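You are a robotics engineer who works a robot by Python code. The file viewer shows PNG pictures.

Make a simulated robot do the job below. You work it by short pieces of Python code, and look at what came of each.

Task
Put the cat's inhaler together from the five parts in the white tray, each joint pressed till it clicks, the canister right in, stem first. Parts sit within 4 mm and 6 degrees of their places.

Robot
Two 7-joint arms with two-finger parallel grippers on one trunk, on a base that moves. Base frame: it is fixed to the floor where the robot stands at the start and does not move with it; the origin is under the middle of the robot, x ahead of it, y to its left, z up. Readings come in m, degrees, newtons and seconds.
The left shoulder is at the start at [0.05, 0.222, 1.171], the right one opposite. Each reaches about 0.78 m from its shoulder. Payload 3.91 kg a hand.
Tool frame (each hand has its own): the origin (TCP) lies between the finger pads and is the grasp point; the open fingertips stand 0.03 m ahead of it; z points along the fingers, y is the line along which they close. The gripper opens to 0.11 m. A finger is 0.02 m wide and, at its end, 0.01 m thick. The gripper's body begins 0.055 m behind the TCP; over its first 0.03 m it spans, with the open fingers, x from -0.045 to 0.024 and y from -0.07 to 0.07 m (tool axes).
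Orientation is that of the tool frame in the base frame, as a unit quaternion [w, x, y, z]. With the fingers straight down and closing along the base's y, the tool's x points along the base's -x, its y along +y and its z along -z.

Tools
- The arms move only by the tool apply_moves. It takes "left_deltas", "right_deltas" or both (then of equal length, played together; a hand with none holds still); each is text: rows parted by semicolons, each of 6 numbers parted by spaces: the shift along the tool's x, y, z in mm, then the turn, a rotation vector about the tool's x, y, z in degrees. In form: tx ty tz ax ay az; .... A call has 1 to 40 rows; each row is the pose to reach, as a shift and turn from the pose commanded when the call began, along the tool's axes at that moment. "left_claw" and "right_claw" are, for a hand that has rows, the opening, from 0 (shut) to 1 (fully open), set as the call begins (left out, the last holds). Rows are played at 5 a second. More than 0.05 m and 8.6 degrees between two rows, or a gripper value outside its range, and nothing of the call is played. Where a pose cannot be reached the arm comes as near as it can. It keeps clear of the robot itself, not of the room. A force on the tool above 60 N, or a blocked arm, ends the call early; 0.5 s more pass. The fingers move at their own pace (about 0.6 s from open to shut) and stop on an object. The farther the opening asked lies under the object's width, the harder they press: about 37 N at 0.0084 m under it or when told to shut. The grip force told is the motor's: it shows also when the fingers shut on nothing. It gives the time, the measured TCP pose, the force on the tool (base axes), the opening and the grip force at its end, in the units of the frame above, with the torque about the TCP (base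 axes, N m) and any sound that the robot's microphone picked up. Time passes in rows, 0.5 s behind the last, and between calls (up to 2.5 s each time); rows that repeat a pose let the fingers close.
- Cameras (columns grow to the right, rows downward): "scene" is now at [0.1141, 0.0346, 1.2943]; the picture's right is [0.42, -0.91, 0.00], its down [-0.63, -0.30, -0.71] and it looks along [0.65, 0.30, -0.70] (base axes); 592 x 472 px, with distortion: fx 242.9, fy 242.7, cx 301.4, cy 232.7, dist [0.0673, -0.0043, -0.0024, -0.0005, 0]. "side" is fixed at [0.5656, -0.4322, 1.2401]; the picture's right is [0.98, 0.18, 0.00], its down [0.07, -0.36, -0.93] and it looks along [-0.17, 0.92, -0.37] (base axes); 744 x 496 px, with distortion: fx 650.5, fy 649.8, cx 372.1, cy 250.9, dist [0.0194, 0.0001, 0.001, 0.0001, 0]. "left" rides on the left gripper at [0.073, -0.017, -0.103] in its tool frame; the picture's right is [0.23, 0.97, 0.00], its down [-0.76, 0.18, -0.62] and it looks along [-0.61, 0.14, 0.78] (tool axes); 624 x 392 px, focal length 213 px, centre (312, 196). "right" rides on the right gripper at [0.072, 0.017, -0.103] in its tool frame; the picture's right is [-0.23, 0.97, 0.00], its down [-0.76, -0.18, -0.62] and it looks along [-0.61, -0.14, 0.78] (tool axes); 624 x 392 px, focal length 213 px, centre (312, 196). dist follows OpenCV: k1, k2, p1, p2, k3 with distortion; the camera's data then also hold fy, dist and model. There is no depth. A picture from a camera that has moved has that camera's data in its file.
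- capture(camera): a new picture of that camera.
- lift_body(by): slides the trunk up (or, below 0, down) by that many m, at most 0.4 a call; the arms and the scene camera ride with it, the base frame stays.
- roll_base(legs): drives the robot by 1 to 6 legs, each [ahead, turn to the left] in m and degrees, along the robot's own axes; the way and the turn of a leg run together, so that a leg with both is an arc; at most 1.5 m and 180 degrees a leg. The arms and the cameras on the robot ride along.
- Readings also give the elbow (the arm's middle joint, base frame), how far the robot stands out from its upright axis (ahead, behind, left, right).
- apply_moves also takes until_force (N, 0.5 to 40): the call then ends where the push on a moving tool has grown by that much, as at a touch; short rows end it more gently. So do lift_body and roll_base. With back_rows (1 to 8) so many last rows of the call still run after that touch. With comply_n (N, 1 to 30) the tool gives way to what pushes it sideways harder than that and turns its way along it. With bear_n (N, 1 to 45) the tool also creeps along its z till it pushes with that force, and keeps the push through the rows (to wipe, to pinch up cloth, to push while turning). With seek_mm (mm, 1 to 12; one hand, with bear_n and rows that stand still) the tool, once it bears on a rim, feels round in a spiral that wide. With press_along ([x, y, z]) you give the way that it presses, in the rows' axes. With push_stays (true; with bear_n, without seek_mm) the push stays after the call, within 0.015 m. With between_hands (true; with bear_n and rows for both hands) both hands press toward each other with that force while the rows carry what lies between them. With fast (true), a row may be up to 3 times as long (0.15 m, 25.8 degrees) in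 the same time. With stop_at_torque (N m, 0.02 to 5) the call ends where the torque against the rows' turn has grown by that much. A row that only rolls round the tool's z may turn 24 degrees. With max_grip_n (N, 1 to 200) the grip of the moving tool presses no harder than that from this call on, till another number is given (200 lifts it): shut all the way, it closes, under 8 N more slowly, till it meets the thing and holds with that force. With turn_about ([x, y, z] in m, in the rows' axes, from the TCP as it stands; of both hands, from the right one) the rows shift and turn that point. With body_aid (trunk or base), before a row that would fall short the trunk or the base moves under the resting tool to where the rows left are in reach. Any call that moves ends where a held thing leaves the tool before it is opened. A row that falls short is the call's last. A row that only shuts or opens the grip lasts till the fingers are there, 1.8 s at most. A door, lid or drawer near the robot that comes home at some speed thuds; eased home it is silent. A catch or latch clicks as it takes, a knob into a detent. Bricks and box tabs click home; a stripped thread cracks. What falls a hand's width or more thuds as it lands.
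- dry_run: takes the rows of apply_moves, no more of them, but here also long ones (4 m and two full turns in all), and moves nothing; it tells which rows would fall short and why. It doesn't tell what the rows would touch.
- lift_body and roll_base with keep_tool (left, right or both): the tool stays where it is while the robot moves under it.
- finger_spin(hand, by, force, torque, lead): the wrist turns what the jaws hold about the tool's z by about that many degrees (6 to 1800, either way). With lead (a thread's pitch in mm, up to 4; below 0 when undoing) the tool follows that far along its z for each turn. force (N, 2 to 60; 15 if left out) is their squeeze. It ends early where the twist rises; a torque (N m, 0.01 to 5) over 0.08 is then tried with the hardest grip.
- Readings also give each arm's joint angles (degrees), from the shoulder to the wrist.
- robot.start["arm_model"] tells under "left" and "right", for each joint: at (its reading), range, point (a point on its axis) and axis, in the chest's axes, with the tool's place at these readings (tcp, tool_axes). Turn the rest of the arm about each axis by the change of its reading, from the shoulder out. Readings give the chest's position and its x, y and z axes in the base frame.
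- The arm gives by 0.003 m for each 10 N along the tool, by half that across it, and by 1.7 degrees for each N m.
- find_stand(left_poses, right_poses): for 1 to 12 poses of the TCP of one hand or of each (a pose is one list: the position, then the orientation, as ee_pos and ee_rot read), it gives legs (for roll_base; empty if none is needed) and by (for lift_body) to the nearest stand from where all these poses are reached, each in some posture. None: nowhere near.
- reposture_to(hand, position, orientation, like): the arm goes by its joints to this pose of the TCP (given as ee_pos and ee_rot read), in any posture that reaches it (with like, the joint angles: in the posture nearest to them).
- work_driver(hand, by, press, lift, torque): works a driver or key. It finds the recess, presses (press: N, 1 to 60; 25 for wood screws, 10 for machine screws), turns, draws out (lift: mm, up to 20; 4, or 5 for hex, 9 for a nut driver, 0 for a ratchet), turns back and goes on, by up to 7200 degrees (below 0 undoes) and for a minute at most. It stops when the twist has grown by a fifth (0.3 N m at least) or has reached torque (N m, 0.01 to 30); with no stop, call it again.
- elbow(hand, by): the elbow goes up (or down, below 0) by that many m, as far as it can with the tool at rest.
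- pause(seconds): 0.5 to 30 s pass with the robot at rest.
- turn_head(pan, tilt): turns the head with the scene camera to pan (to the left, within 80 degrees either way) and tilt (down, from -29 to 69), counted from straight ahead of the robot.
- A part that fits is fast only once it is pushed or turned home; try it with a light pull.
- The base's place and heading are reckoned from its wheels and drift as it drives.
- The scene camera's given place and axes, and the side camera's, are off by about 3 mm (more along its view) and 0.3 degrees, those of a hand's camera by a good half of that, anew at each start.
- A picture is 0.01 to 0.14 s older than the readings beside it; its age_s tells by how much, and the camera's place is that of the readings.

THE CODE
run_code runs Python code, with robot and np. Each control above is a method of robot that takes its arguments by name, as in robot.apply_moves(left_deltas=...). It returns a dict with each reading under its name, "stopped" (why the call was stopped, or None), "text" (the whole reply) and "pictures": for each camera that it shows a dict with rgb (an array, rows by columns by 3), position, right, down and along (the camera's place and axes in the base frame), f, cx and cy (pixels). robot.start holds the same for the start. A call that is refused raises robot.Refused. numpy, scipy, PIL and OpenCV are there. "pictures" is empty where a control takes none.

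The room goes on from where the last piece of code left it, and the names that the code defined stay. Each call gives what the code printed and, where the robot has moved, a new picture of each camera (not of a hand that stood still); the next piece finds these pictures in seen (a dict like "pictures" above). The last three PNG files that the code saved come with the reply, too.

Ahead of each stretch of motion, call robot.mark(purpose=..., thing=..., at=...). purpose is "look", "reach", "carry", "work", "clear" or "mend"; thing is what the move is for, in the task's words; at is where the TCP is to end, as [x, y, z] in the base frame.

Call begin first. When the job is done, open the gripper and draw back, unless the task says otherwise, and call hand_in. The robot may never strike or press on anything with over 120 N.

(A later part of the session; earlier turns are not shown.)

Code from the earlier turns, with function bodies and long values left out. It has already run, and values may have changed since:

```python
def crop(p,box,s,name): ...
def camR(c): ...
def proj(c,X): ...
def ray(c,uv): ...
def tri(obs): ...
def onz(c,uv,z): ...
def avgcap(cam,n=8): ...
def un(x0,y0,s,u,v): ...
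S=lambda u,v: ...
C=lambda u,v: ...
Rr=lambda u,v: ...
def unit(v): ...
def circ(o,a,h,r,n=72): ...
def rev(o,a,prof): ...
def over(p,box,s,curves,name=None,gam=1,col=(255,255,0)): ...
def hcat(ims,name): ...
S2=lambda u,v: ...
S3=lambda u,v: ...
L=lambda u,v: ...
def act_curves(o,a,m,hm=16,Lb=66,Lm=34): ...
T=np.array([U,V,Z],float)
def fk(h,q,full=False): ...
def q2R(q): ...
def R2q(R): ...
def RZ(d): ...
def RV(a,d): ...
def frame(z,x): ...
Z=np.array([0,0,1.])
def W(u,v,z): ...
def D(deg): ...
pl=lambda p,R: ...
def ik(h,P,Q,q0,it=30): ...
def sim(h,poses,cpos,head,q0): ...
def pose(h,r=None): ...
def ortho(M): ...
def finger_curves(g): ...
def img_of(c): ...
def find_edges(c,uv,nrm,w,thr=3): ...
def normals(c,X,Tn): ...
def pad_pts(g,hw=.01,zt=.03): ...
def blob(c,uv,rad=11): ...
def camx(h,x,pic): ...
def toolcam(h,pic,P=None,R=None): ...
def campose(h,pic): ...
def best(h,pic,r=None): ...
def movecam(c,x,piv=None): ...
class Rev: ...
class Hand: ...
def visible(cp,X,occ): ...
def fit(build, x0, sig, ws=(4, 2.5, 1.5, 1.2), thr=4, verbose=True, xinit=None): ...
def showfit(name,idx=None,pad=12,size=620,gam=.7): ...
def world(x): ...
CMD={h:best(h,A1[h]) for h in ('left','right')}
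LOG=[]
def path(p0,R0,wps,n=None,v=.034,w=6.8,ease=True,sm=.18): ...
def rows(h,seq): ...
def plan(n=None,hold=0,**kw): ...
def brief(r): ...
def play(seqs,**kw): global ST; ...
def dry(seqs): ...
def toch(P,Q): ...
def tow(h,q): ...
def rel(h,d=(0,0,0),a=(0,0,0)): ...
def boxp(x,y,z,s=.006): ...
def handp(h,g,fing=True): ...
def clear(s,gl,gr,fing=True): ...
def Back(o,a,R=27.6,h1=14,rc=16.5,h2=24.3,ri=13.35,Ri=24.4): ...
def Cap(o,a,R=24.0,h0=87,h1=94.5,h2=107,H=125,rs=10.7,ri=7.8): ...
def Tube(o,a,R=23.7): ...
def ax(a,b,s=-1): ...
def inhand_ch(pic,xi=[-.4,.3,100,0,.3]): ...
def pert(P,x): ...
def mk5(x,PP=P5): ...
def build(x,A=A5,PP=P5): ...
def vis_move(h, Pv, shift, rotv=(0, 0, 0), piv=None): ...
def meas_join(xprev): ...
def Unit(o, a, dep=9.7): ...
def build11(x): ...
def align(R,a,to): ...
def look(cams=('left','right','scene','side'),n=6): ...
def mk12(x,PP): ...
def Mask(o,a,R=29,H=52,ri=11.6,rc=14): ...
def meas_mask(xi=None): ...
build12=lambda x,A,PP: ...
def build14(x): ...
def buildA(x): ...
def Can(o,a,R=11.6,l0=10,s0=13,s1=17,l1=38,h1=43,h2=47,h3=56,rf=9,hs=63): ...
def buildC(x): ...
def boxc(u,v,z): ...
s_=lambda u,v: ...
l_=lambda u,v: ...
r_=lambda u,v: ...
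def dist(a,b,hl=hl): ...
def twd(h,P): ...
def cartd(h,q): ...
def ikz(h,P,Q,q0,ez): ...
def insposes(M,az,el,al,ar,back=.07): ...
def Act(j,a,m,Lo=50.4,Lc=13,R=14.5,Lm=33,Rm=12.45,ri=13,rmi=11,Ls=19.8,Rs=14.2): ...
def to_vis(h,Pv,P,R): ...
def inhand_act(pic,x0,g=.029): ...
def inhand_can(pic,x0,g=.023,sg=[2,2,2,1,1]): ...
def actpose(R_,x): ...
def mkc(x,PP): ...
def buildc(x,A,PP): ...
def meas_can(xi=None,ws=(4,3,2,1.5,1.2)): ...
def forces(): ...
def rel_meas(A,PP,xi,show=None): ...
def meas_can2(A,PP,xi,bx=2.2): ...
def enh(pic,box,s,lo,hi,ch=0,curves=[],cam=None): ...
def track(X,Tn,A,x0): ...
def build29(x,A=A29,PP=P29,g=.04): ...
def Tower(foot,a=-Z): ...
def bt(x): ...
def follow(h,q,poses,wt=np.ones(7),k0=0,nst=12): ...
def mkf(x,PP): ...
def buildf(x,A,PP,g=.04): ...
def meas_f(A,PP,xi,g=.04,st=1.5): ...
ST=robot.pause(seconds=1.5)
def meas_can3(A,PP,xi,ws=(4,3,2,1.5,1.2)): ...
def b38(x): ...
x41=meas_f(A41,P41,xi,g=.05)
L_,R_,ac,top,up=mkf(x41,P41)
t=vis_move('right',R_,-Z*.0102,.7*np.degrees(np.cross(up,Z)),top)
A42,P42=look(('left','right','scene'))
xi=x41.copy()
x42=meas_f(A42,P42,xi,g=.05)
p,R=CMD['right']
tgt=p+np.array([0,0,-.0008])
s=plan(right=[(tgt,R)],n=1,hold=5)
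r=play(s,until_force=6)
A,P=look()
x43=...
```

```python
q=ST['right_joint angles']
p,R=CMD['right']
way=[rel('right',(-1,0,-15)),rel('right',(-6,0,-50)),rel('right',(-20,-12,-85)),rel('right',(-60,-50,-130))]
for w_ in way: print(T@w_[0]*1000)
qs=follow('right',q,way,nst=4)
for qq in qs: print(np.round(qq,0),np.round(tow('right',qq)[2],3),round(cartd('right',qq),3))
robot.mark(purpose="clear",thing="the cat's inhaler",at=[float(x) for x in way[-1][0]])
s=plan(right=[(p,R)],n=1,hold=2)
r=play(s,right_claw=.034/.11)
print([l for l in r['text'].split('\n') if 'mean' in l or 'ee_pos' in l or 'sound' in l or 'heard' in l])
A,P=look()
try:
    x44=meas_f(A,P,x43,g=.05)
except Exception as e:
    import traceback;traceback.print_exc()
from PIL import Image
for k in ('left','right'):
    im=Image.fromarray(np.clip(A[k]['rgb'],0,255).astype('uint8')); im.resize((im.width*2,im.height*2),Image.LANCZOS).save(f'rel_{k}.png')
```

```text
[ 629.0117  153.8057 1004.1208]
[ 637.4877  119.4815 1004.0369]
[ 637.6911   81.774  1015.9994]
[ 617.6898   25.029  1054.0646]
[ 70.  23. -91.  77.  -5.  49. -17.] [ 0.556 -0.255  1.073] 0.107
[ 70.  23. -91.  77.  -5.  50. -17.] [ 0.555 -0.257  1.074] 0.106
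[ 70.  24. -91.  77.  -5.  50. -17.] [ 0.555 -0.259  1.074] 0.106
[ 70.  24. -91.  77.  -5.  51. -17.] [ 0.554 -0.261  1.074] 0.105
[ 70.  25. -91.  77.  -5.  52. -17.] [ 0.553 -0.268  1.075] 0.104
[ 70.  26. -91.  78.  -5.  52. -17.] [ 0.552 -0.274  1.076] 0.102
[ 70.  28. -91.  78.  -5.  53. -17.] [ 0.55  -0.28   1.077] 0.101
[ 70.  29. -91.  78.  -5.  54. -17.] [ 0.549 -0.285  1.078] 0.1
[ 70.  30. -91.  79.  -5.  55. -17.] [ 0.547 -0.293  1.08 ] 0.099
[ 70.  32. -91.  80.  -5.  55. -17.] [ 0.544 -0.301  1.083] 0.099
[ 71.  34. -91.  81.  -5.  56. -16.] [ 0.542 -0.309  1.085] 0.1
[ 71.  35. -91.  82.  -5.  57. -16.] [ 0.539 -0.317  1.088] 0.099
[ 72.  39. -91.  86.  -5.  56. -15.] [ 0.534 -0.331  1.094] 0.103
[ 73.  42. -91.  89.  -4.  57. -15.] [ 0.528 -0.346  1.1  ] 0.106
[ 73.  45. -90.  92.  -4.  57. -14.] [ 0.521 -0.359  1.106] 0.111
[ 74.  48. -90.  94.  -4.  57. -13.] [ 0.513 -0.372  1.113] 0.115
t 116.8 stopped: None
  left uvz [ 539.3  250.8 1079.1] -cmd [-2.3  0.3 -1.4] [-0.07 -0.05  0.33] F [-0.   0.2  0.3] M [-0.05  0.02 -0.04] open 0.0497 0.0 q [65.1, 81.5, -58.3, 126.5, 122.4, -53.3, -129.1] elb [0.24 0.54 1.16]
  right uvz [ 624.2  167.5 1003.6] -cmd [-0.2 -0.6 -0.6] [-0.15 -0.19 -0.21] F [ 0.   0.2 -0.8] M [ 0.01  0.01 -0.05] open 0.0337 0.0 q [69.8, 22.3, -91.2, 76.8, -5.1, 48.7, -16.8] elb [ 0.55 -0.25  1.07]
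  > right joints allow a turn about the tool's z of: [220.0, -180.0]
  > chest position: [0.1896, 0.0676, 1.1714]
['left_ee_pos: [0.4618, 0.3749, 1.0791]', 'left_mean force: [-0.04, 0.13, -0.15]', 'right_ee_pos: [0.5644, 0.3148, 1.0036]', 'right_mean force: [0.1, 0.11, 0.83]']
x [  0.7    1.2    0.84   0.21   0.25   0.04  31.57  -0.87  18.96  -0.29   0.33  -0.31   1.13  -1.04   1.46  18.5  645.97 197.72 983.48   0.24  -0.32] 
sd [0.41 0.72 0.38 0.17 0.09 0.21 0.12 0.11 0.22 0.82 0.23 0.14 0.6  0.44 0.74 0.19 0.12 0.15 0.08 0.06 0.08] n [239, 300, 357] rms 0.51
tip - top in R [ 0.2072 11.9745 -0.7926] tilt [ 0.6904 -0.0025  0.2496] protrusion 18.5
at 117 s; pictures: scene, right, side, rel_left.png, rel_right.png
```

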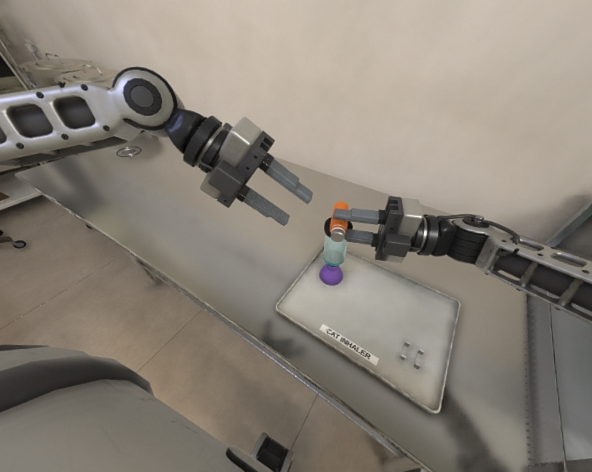

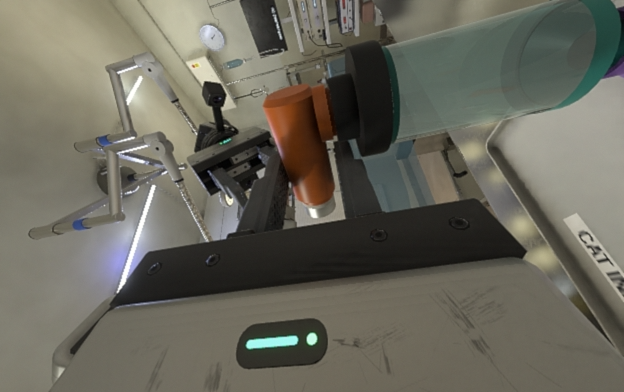

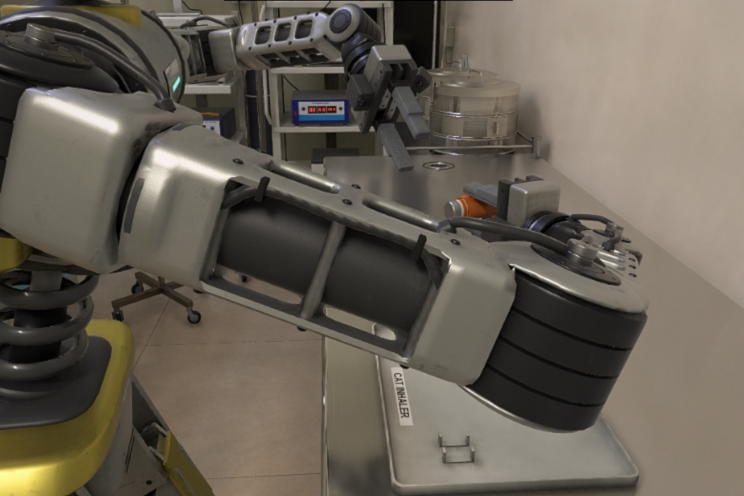

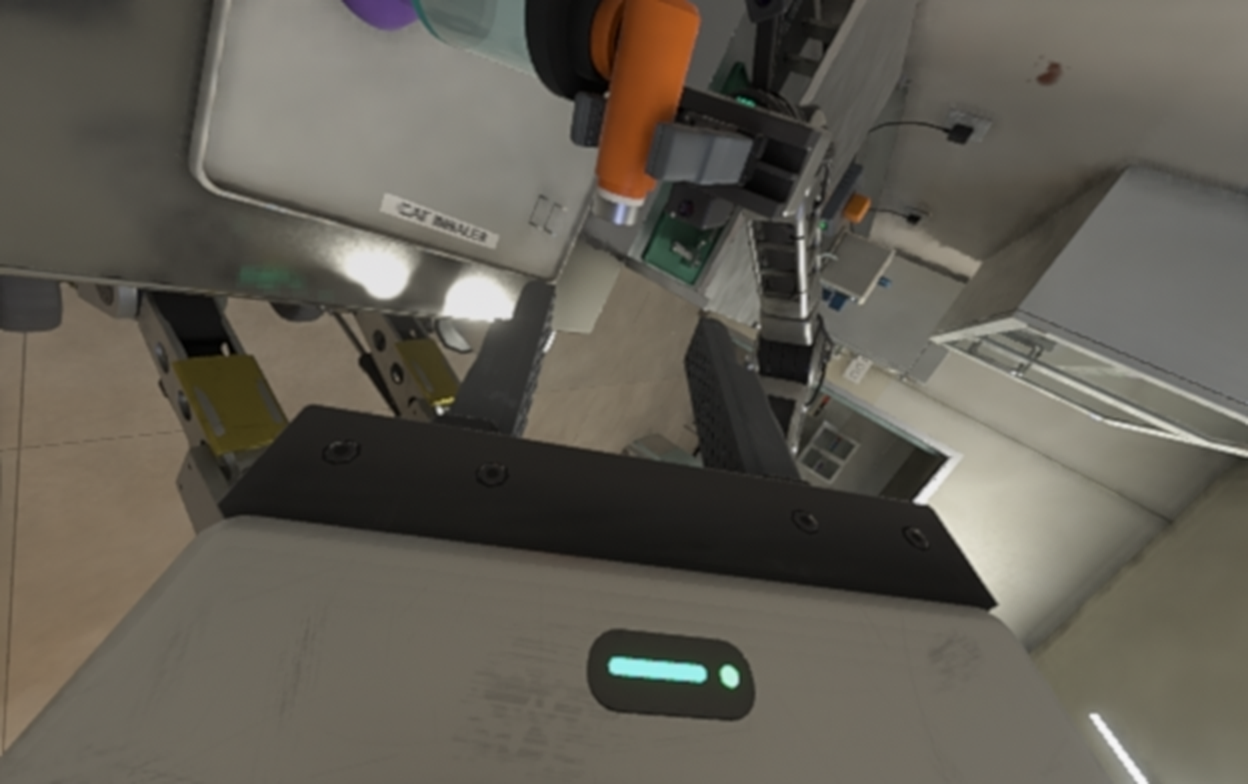

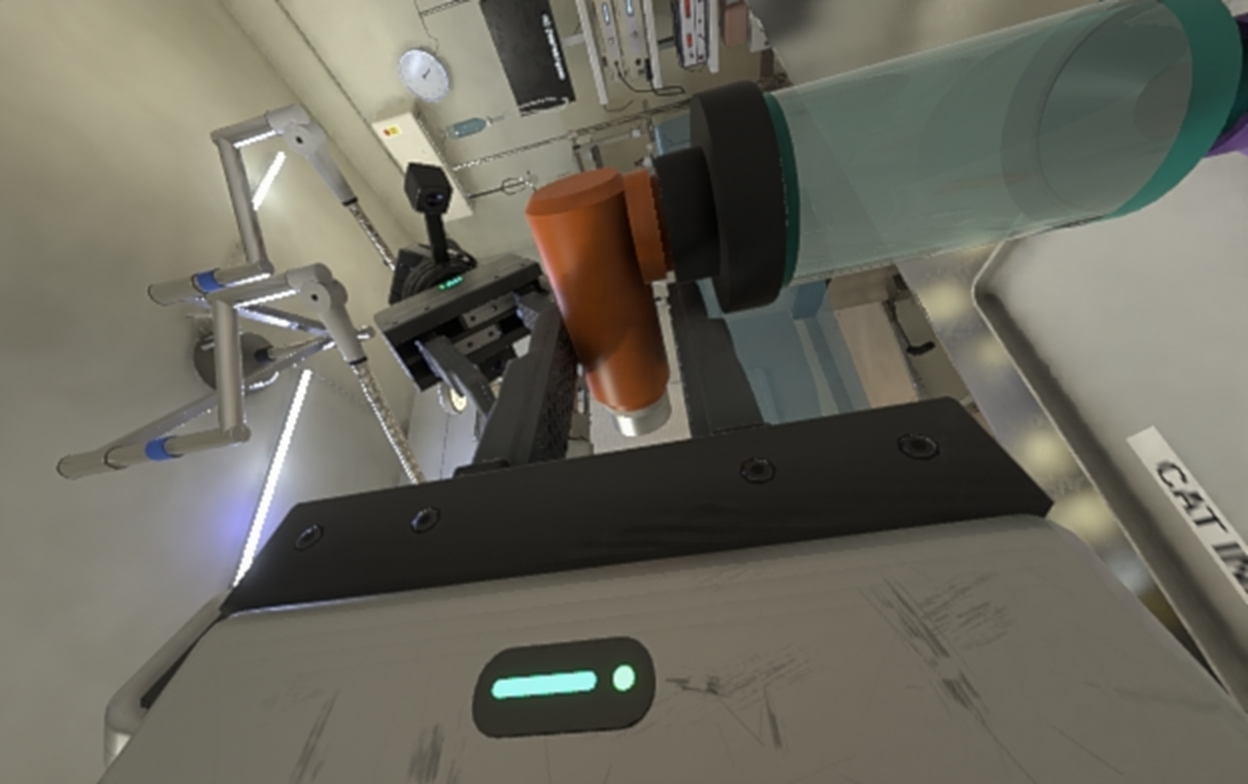

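```python
p0,R0=CMD['right']
w1=[rel('right',(-1,-.9,-14)),rel('right',(-6,-1.5,-52))]
w2=[rel('right',(-20,-14,-88)),rel('right',(-45,-45,-135))]
robot.mark(purpose="clear",thing="the cat's inhaler",at=[float(x) for x in w2[-1][0]])
s=plan(right=w1,n=7)
print([np.round(R0.T@(a-p0)*1000,1) for a,b in s['right']])
r=play(s)
print(r['stopped'])
if r['stopped'] is None and 'thud' not in r['text'].lower():
    s=plan(right=w2,left=[rel('left',(0,0,-50))],n=7)
    dry(s)
    r=play(s,left_claw=1,right_claw=1)
print(r['text'])
```

```text
[array([-0.3, -0.2, -3.8]), array([ -1. ,  -0.7, -12.7]), array([ -2. ,  -1. , -21.6]), array([ -3.2,  -1.2, -30.6]), array([ -4.4,  -1.3, -39.5]), array([ -5.5,  -1.4, -48.3]), array([ -6. ,  -1.5, -52. ])]
t 118.5 stopped: None
  left uvz [ 539.3  250.8 1079. ] -cmd [-2.3  0.3 -1.5] [-0.07 -0.05  0.33] F [ 0.8  0.1 -0.2] M [-0.01  0.02 -0.03] open 0.0497 0.0 q [65.0, 81.5, -58.3, 126.5, 122.4, -53.3, -129.1] elb [0.24 0.54 1.16]
  right uvz [ 637.2  116.3 1005.3] -cmd [-1.1 -1.3 -0.2] [-0.23 -0.19 -0.39] F [-0.2  0.8  0.1] M [ 0.02 -0.01  0.  ] open 0.0337 0.0 q [69.7, 29.6, -90.4, 78.7, -5.6, 54.1, -16.6] elb [ 0.55 -0.29  1.08]
  > right joints allow a turn about the tool's z of: [220.0, -180.0]
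  > chest position: [0.1896, 0.0675, 1.1714]
None
every row is in reach
t 120.4 stopped: None
  left uvz [ 526.1  286.6 1110.7] -cmd [-0.4 -1.   0.2] [-0.03  0.    0.15] F [ 1.   0.2 -0.1] M [-0.04 -0.04  0.01] open 0.1094 0.0 q [66.6, 87.8, -54.6, 123.7, 131.7, -59.9, -135.2] elb [0.21 0.54 1.17]
  right uvz [ 630.4   25.4 1048.8] -cmd [-3.1 -0.6 -0.2] [-0.23 -0.19 -0.39] F [0.  0.4 0.2] M [0.01 0.01 0.04] open 0.11 0.0 q [74.4, 46.1, -90.7, 90.6, -3.9, 59.0, -13.5] elb [ 0.52 -0.37  1.11]
  > left joints allow a turn about the tool's z of: [30.0, -300.0]
  > right joints allow a turn about the tool's z of: [220.0, -200.0]
  > chest position: [0.1897, 0.0676, 1.1712]
time_s: 120.4
left_ee_pos: [0.4402, 0.4063, 1.1107]
left_ee_rot: [0.426, 0.848, 0.285, 0.138]
left_contact_force: [0.9, 0.4, -0.1]
left_moment: [-0.03, -0.05, 0.01]
left_opening: 0.1094
left_finger_force: 0.0
left_joint angles: [66.6, 87.8, -54.6, 123.7, 131.7, -59.9, -135.2]
left_elbow: [0.0721, 0.5765, 1.1699]
right_ee_pos: [0.6051, 0.1785, 1.0488]
right_ee_rot: [-0.672, 0.674, 0.216, -0.218]
right_contact_force: [-0.1, 0.4, 0.2]
right_moment: [0.01, 0.01, 0.04]
right_opening: 0.11
right_finger_force: 0.0
right_joint angles: [74.4, 46.1, -90.7, 90.6, -3.9, 59.0, -13.5]
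right_elbow: [0.5909, -0.2283, 1.1108]
left joints allow a turn about the tool's z of: [30.0, -300.0]
right joints allow a turn about the tool's z of: [220.0, -200.0]
trunk travel left (down, up): [-0.413, 0.07]
robot x, y, heading: [0.1894, 0.0656, 21.8]
stands out: [0.552, 0.293, 0.582, 0.486]
chest position: [0.1897, 0.0676, 1.1712]
chest axes: [[0.9282, 0.3722, -0.0001], [-0.3722, 0.9282, 0.0], [0.0001, 0.0001, 1.0]]
head pan, tilt: [25.1, 44.4]
at 120 s; pictures: scene, right, left, side
```

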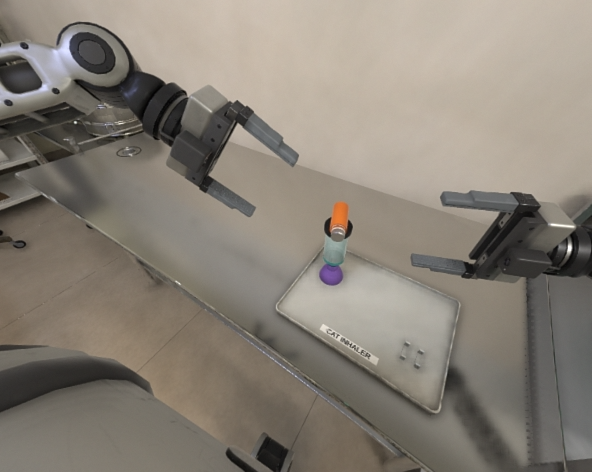

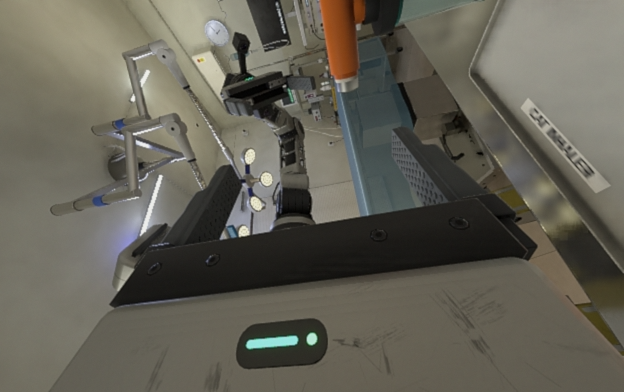

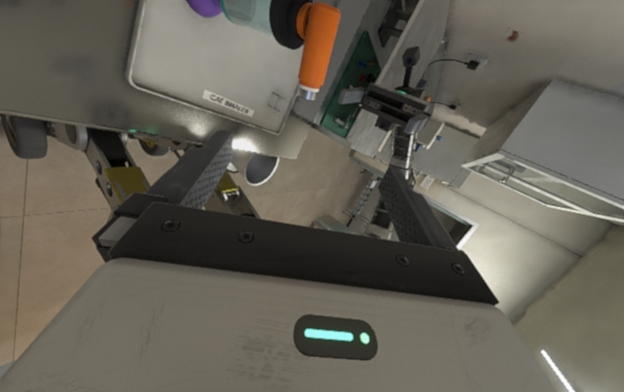

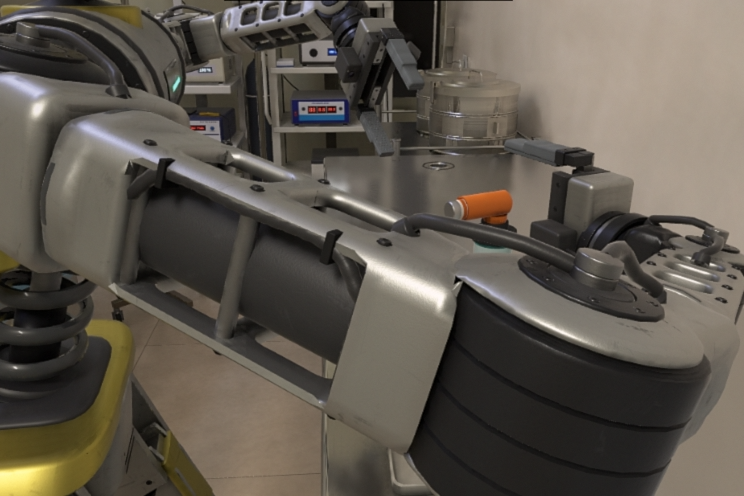

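```python
from PIL import Image
Aold=A
B={k:avgcap(k,6) for k in ('scene','side','left','right')}
def crop(p,box,sc):
    im=Image.fromarray(np.clip(p['rgb'],0,255).astype('uint8')).crop(box)
    return im.resize((im.width*sc,im.height*sc),Image.LANCZOS)
def row(ims,name):
    W_=sum(i.width for i in ims)+10*(len(ims)-1);H_=max(i.height for i in ims)
    o=Image.new('RGB',(W_,H_));x=0
    for i in ims: o.paste(i,(x,0));x+=i.width+10
    o.save(name)
row([crop(Aold['side'],(430,175,530,260),7),crop(B['side'],(430,175,530,260),7)],'fin_side.png')
row([crop(Aold['scene'],(300,190,375,295),7),crop(B['scene'],(300,190,375,295),7)],'fin_scene.png')
row([crop(B['left'],(175,0,355,110),4),crop(B['right'],(305,0,465,110),4)],'fin_hands.png')
```

```text
at 120 s; pictures: fin_side.png, fin_scene.png, fin_hands.png
```

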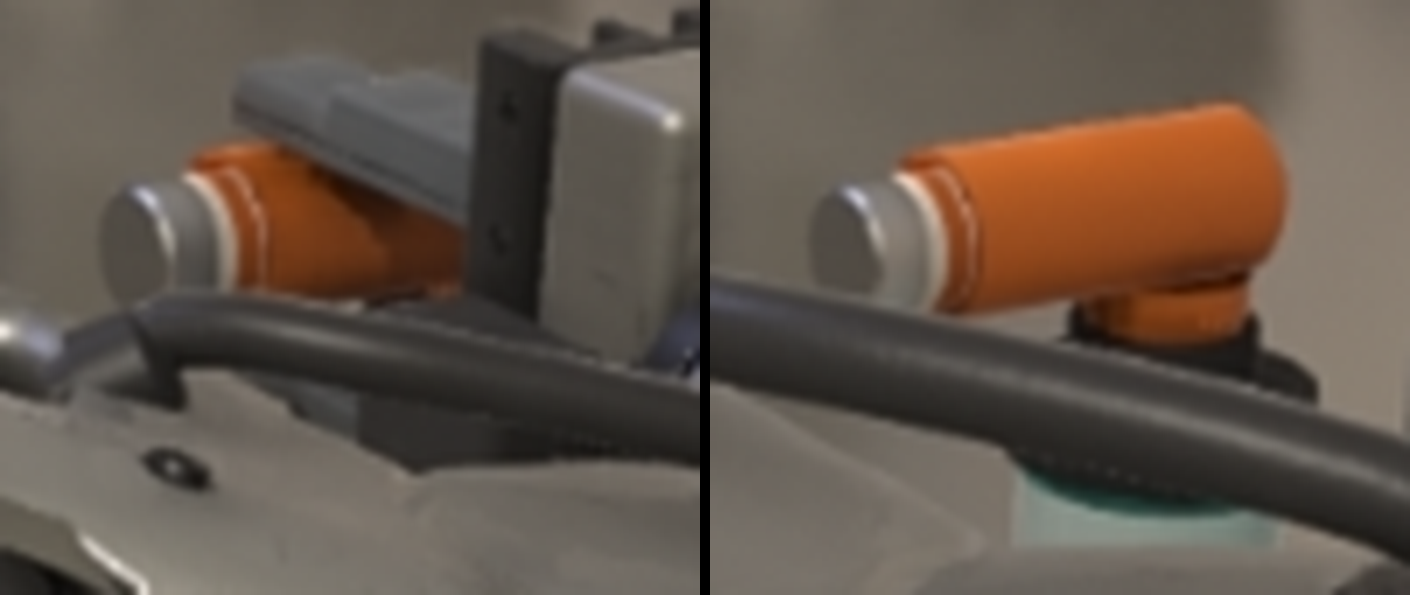

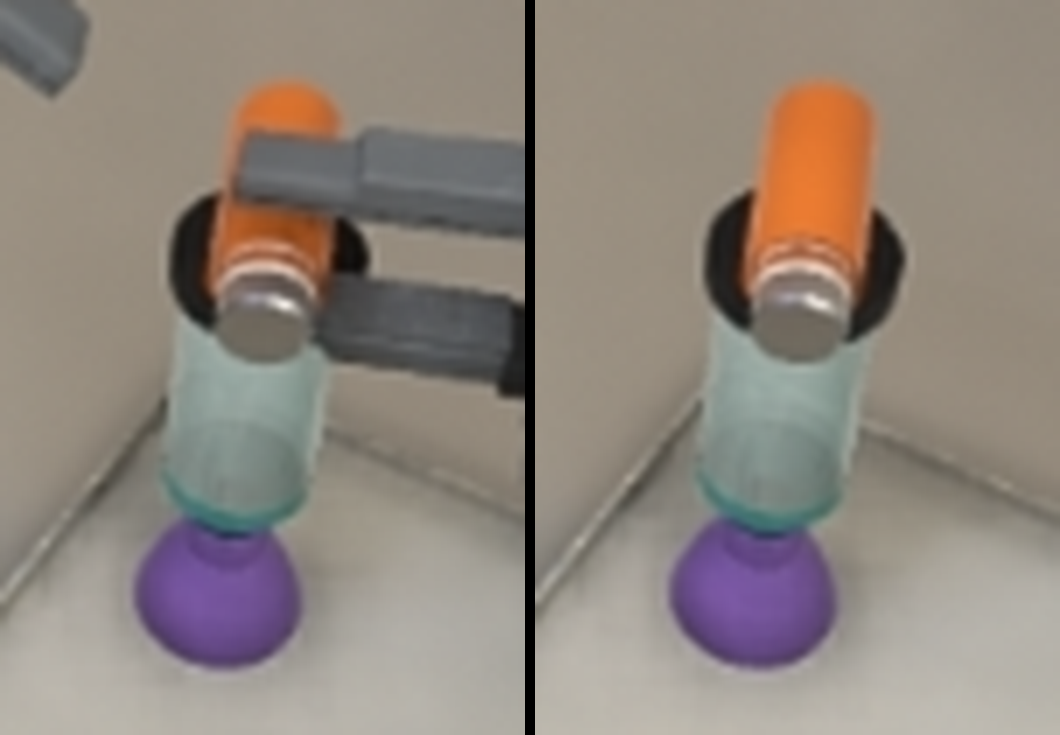

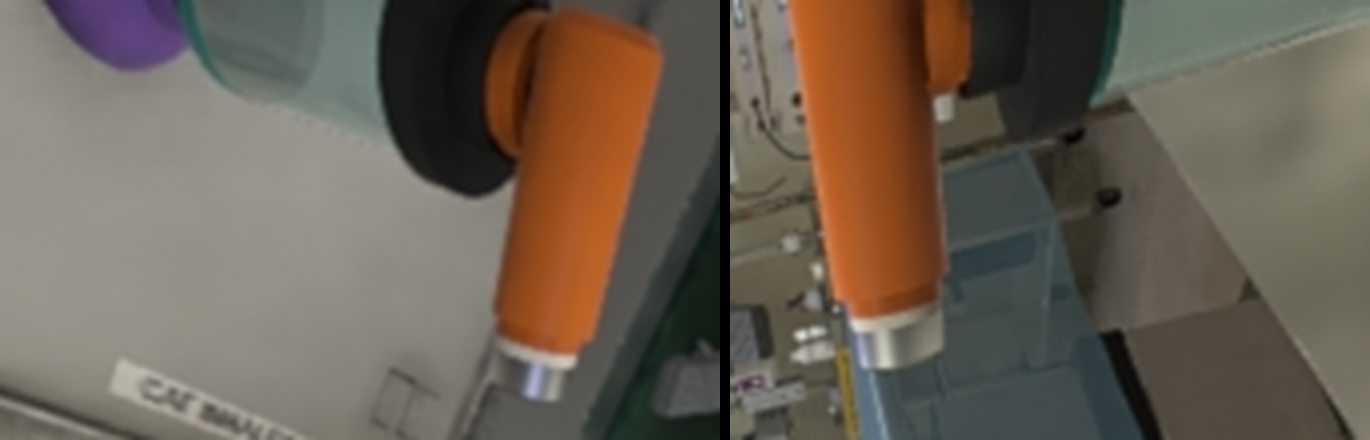

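```python
skip=('time_s','left_','right_','left joints','right joints','trunk travel','robot x','stands out','chest ','head pan')
for c,r,_ in LOG:
    ex=[l for l in r['text'].split('\n') if l and not l.startswith(skip)]
    fl=np.linalg.norm(r['left_contact_force']);fr=np.linalg.norm(r['right_contact_force'])
    if ex or max(fl,fr)>3.5: print(r['time_s'],'L %.1f R %.1f'%(fl,fr),r['left_opening'],r['right_opening'],' | '.join(ex)[:330])
```

```text
9.7 L 4.9 R 1.2 0.0478 0.0655 
10.8 L 5.5 R 0.9 0.0328 0.0469 
21.1 L 0.6 R 1.3 0.0328 0.047 stopped in row 12 (left hand): the force on the tool changed by as much as was asked; the commanded pose now lies on the row's line, as far along as the tool got
24.5 L 6.6 R 5.8 0.0328 0.047 
26.1 L 18.6 R 19.0 0.0328 0.047 heard: snap
27.4 L 3.1 R 3.9 0.0328 0.047 
39.2 L 16.1 R 0.9 0.0328 0.0681 heard: snap
48.7 L 4.7 R 0.5 0.0432 0.0447 
67.8 L 7.4 R 7.8 0.0217 0.0278 
69.4 L 18.9 R 18.5 0.0217 0.0278 
70.6 L 22.3 R 23.4 0.0217 0.0278 
73.9 L 13.4 R 13.5 0.0215 0.0278 
75.8 L 27.6 R 28.2 0.0216 0.0278 
78.3 L 6.4 R 6.8 0.0215 0.0278 
90.7 L 0.8 R 5.2 0.0394 0.0278 heard: snap
108.0 L 11.6 R 12.3 0.022 0.0278 
109.1 L 4.8 R 4.3 0.022 0.0278
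at 120 s; pictures: none, as the robot has not moved
```

Request:
hand_in()

```text
Handed in.
```

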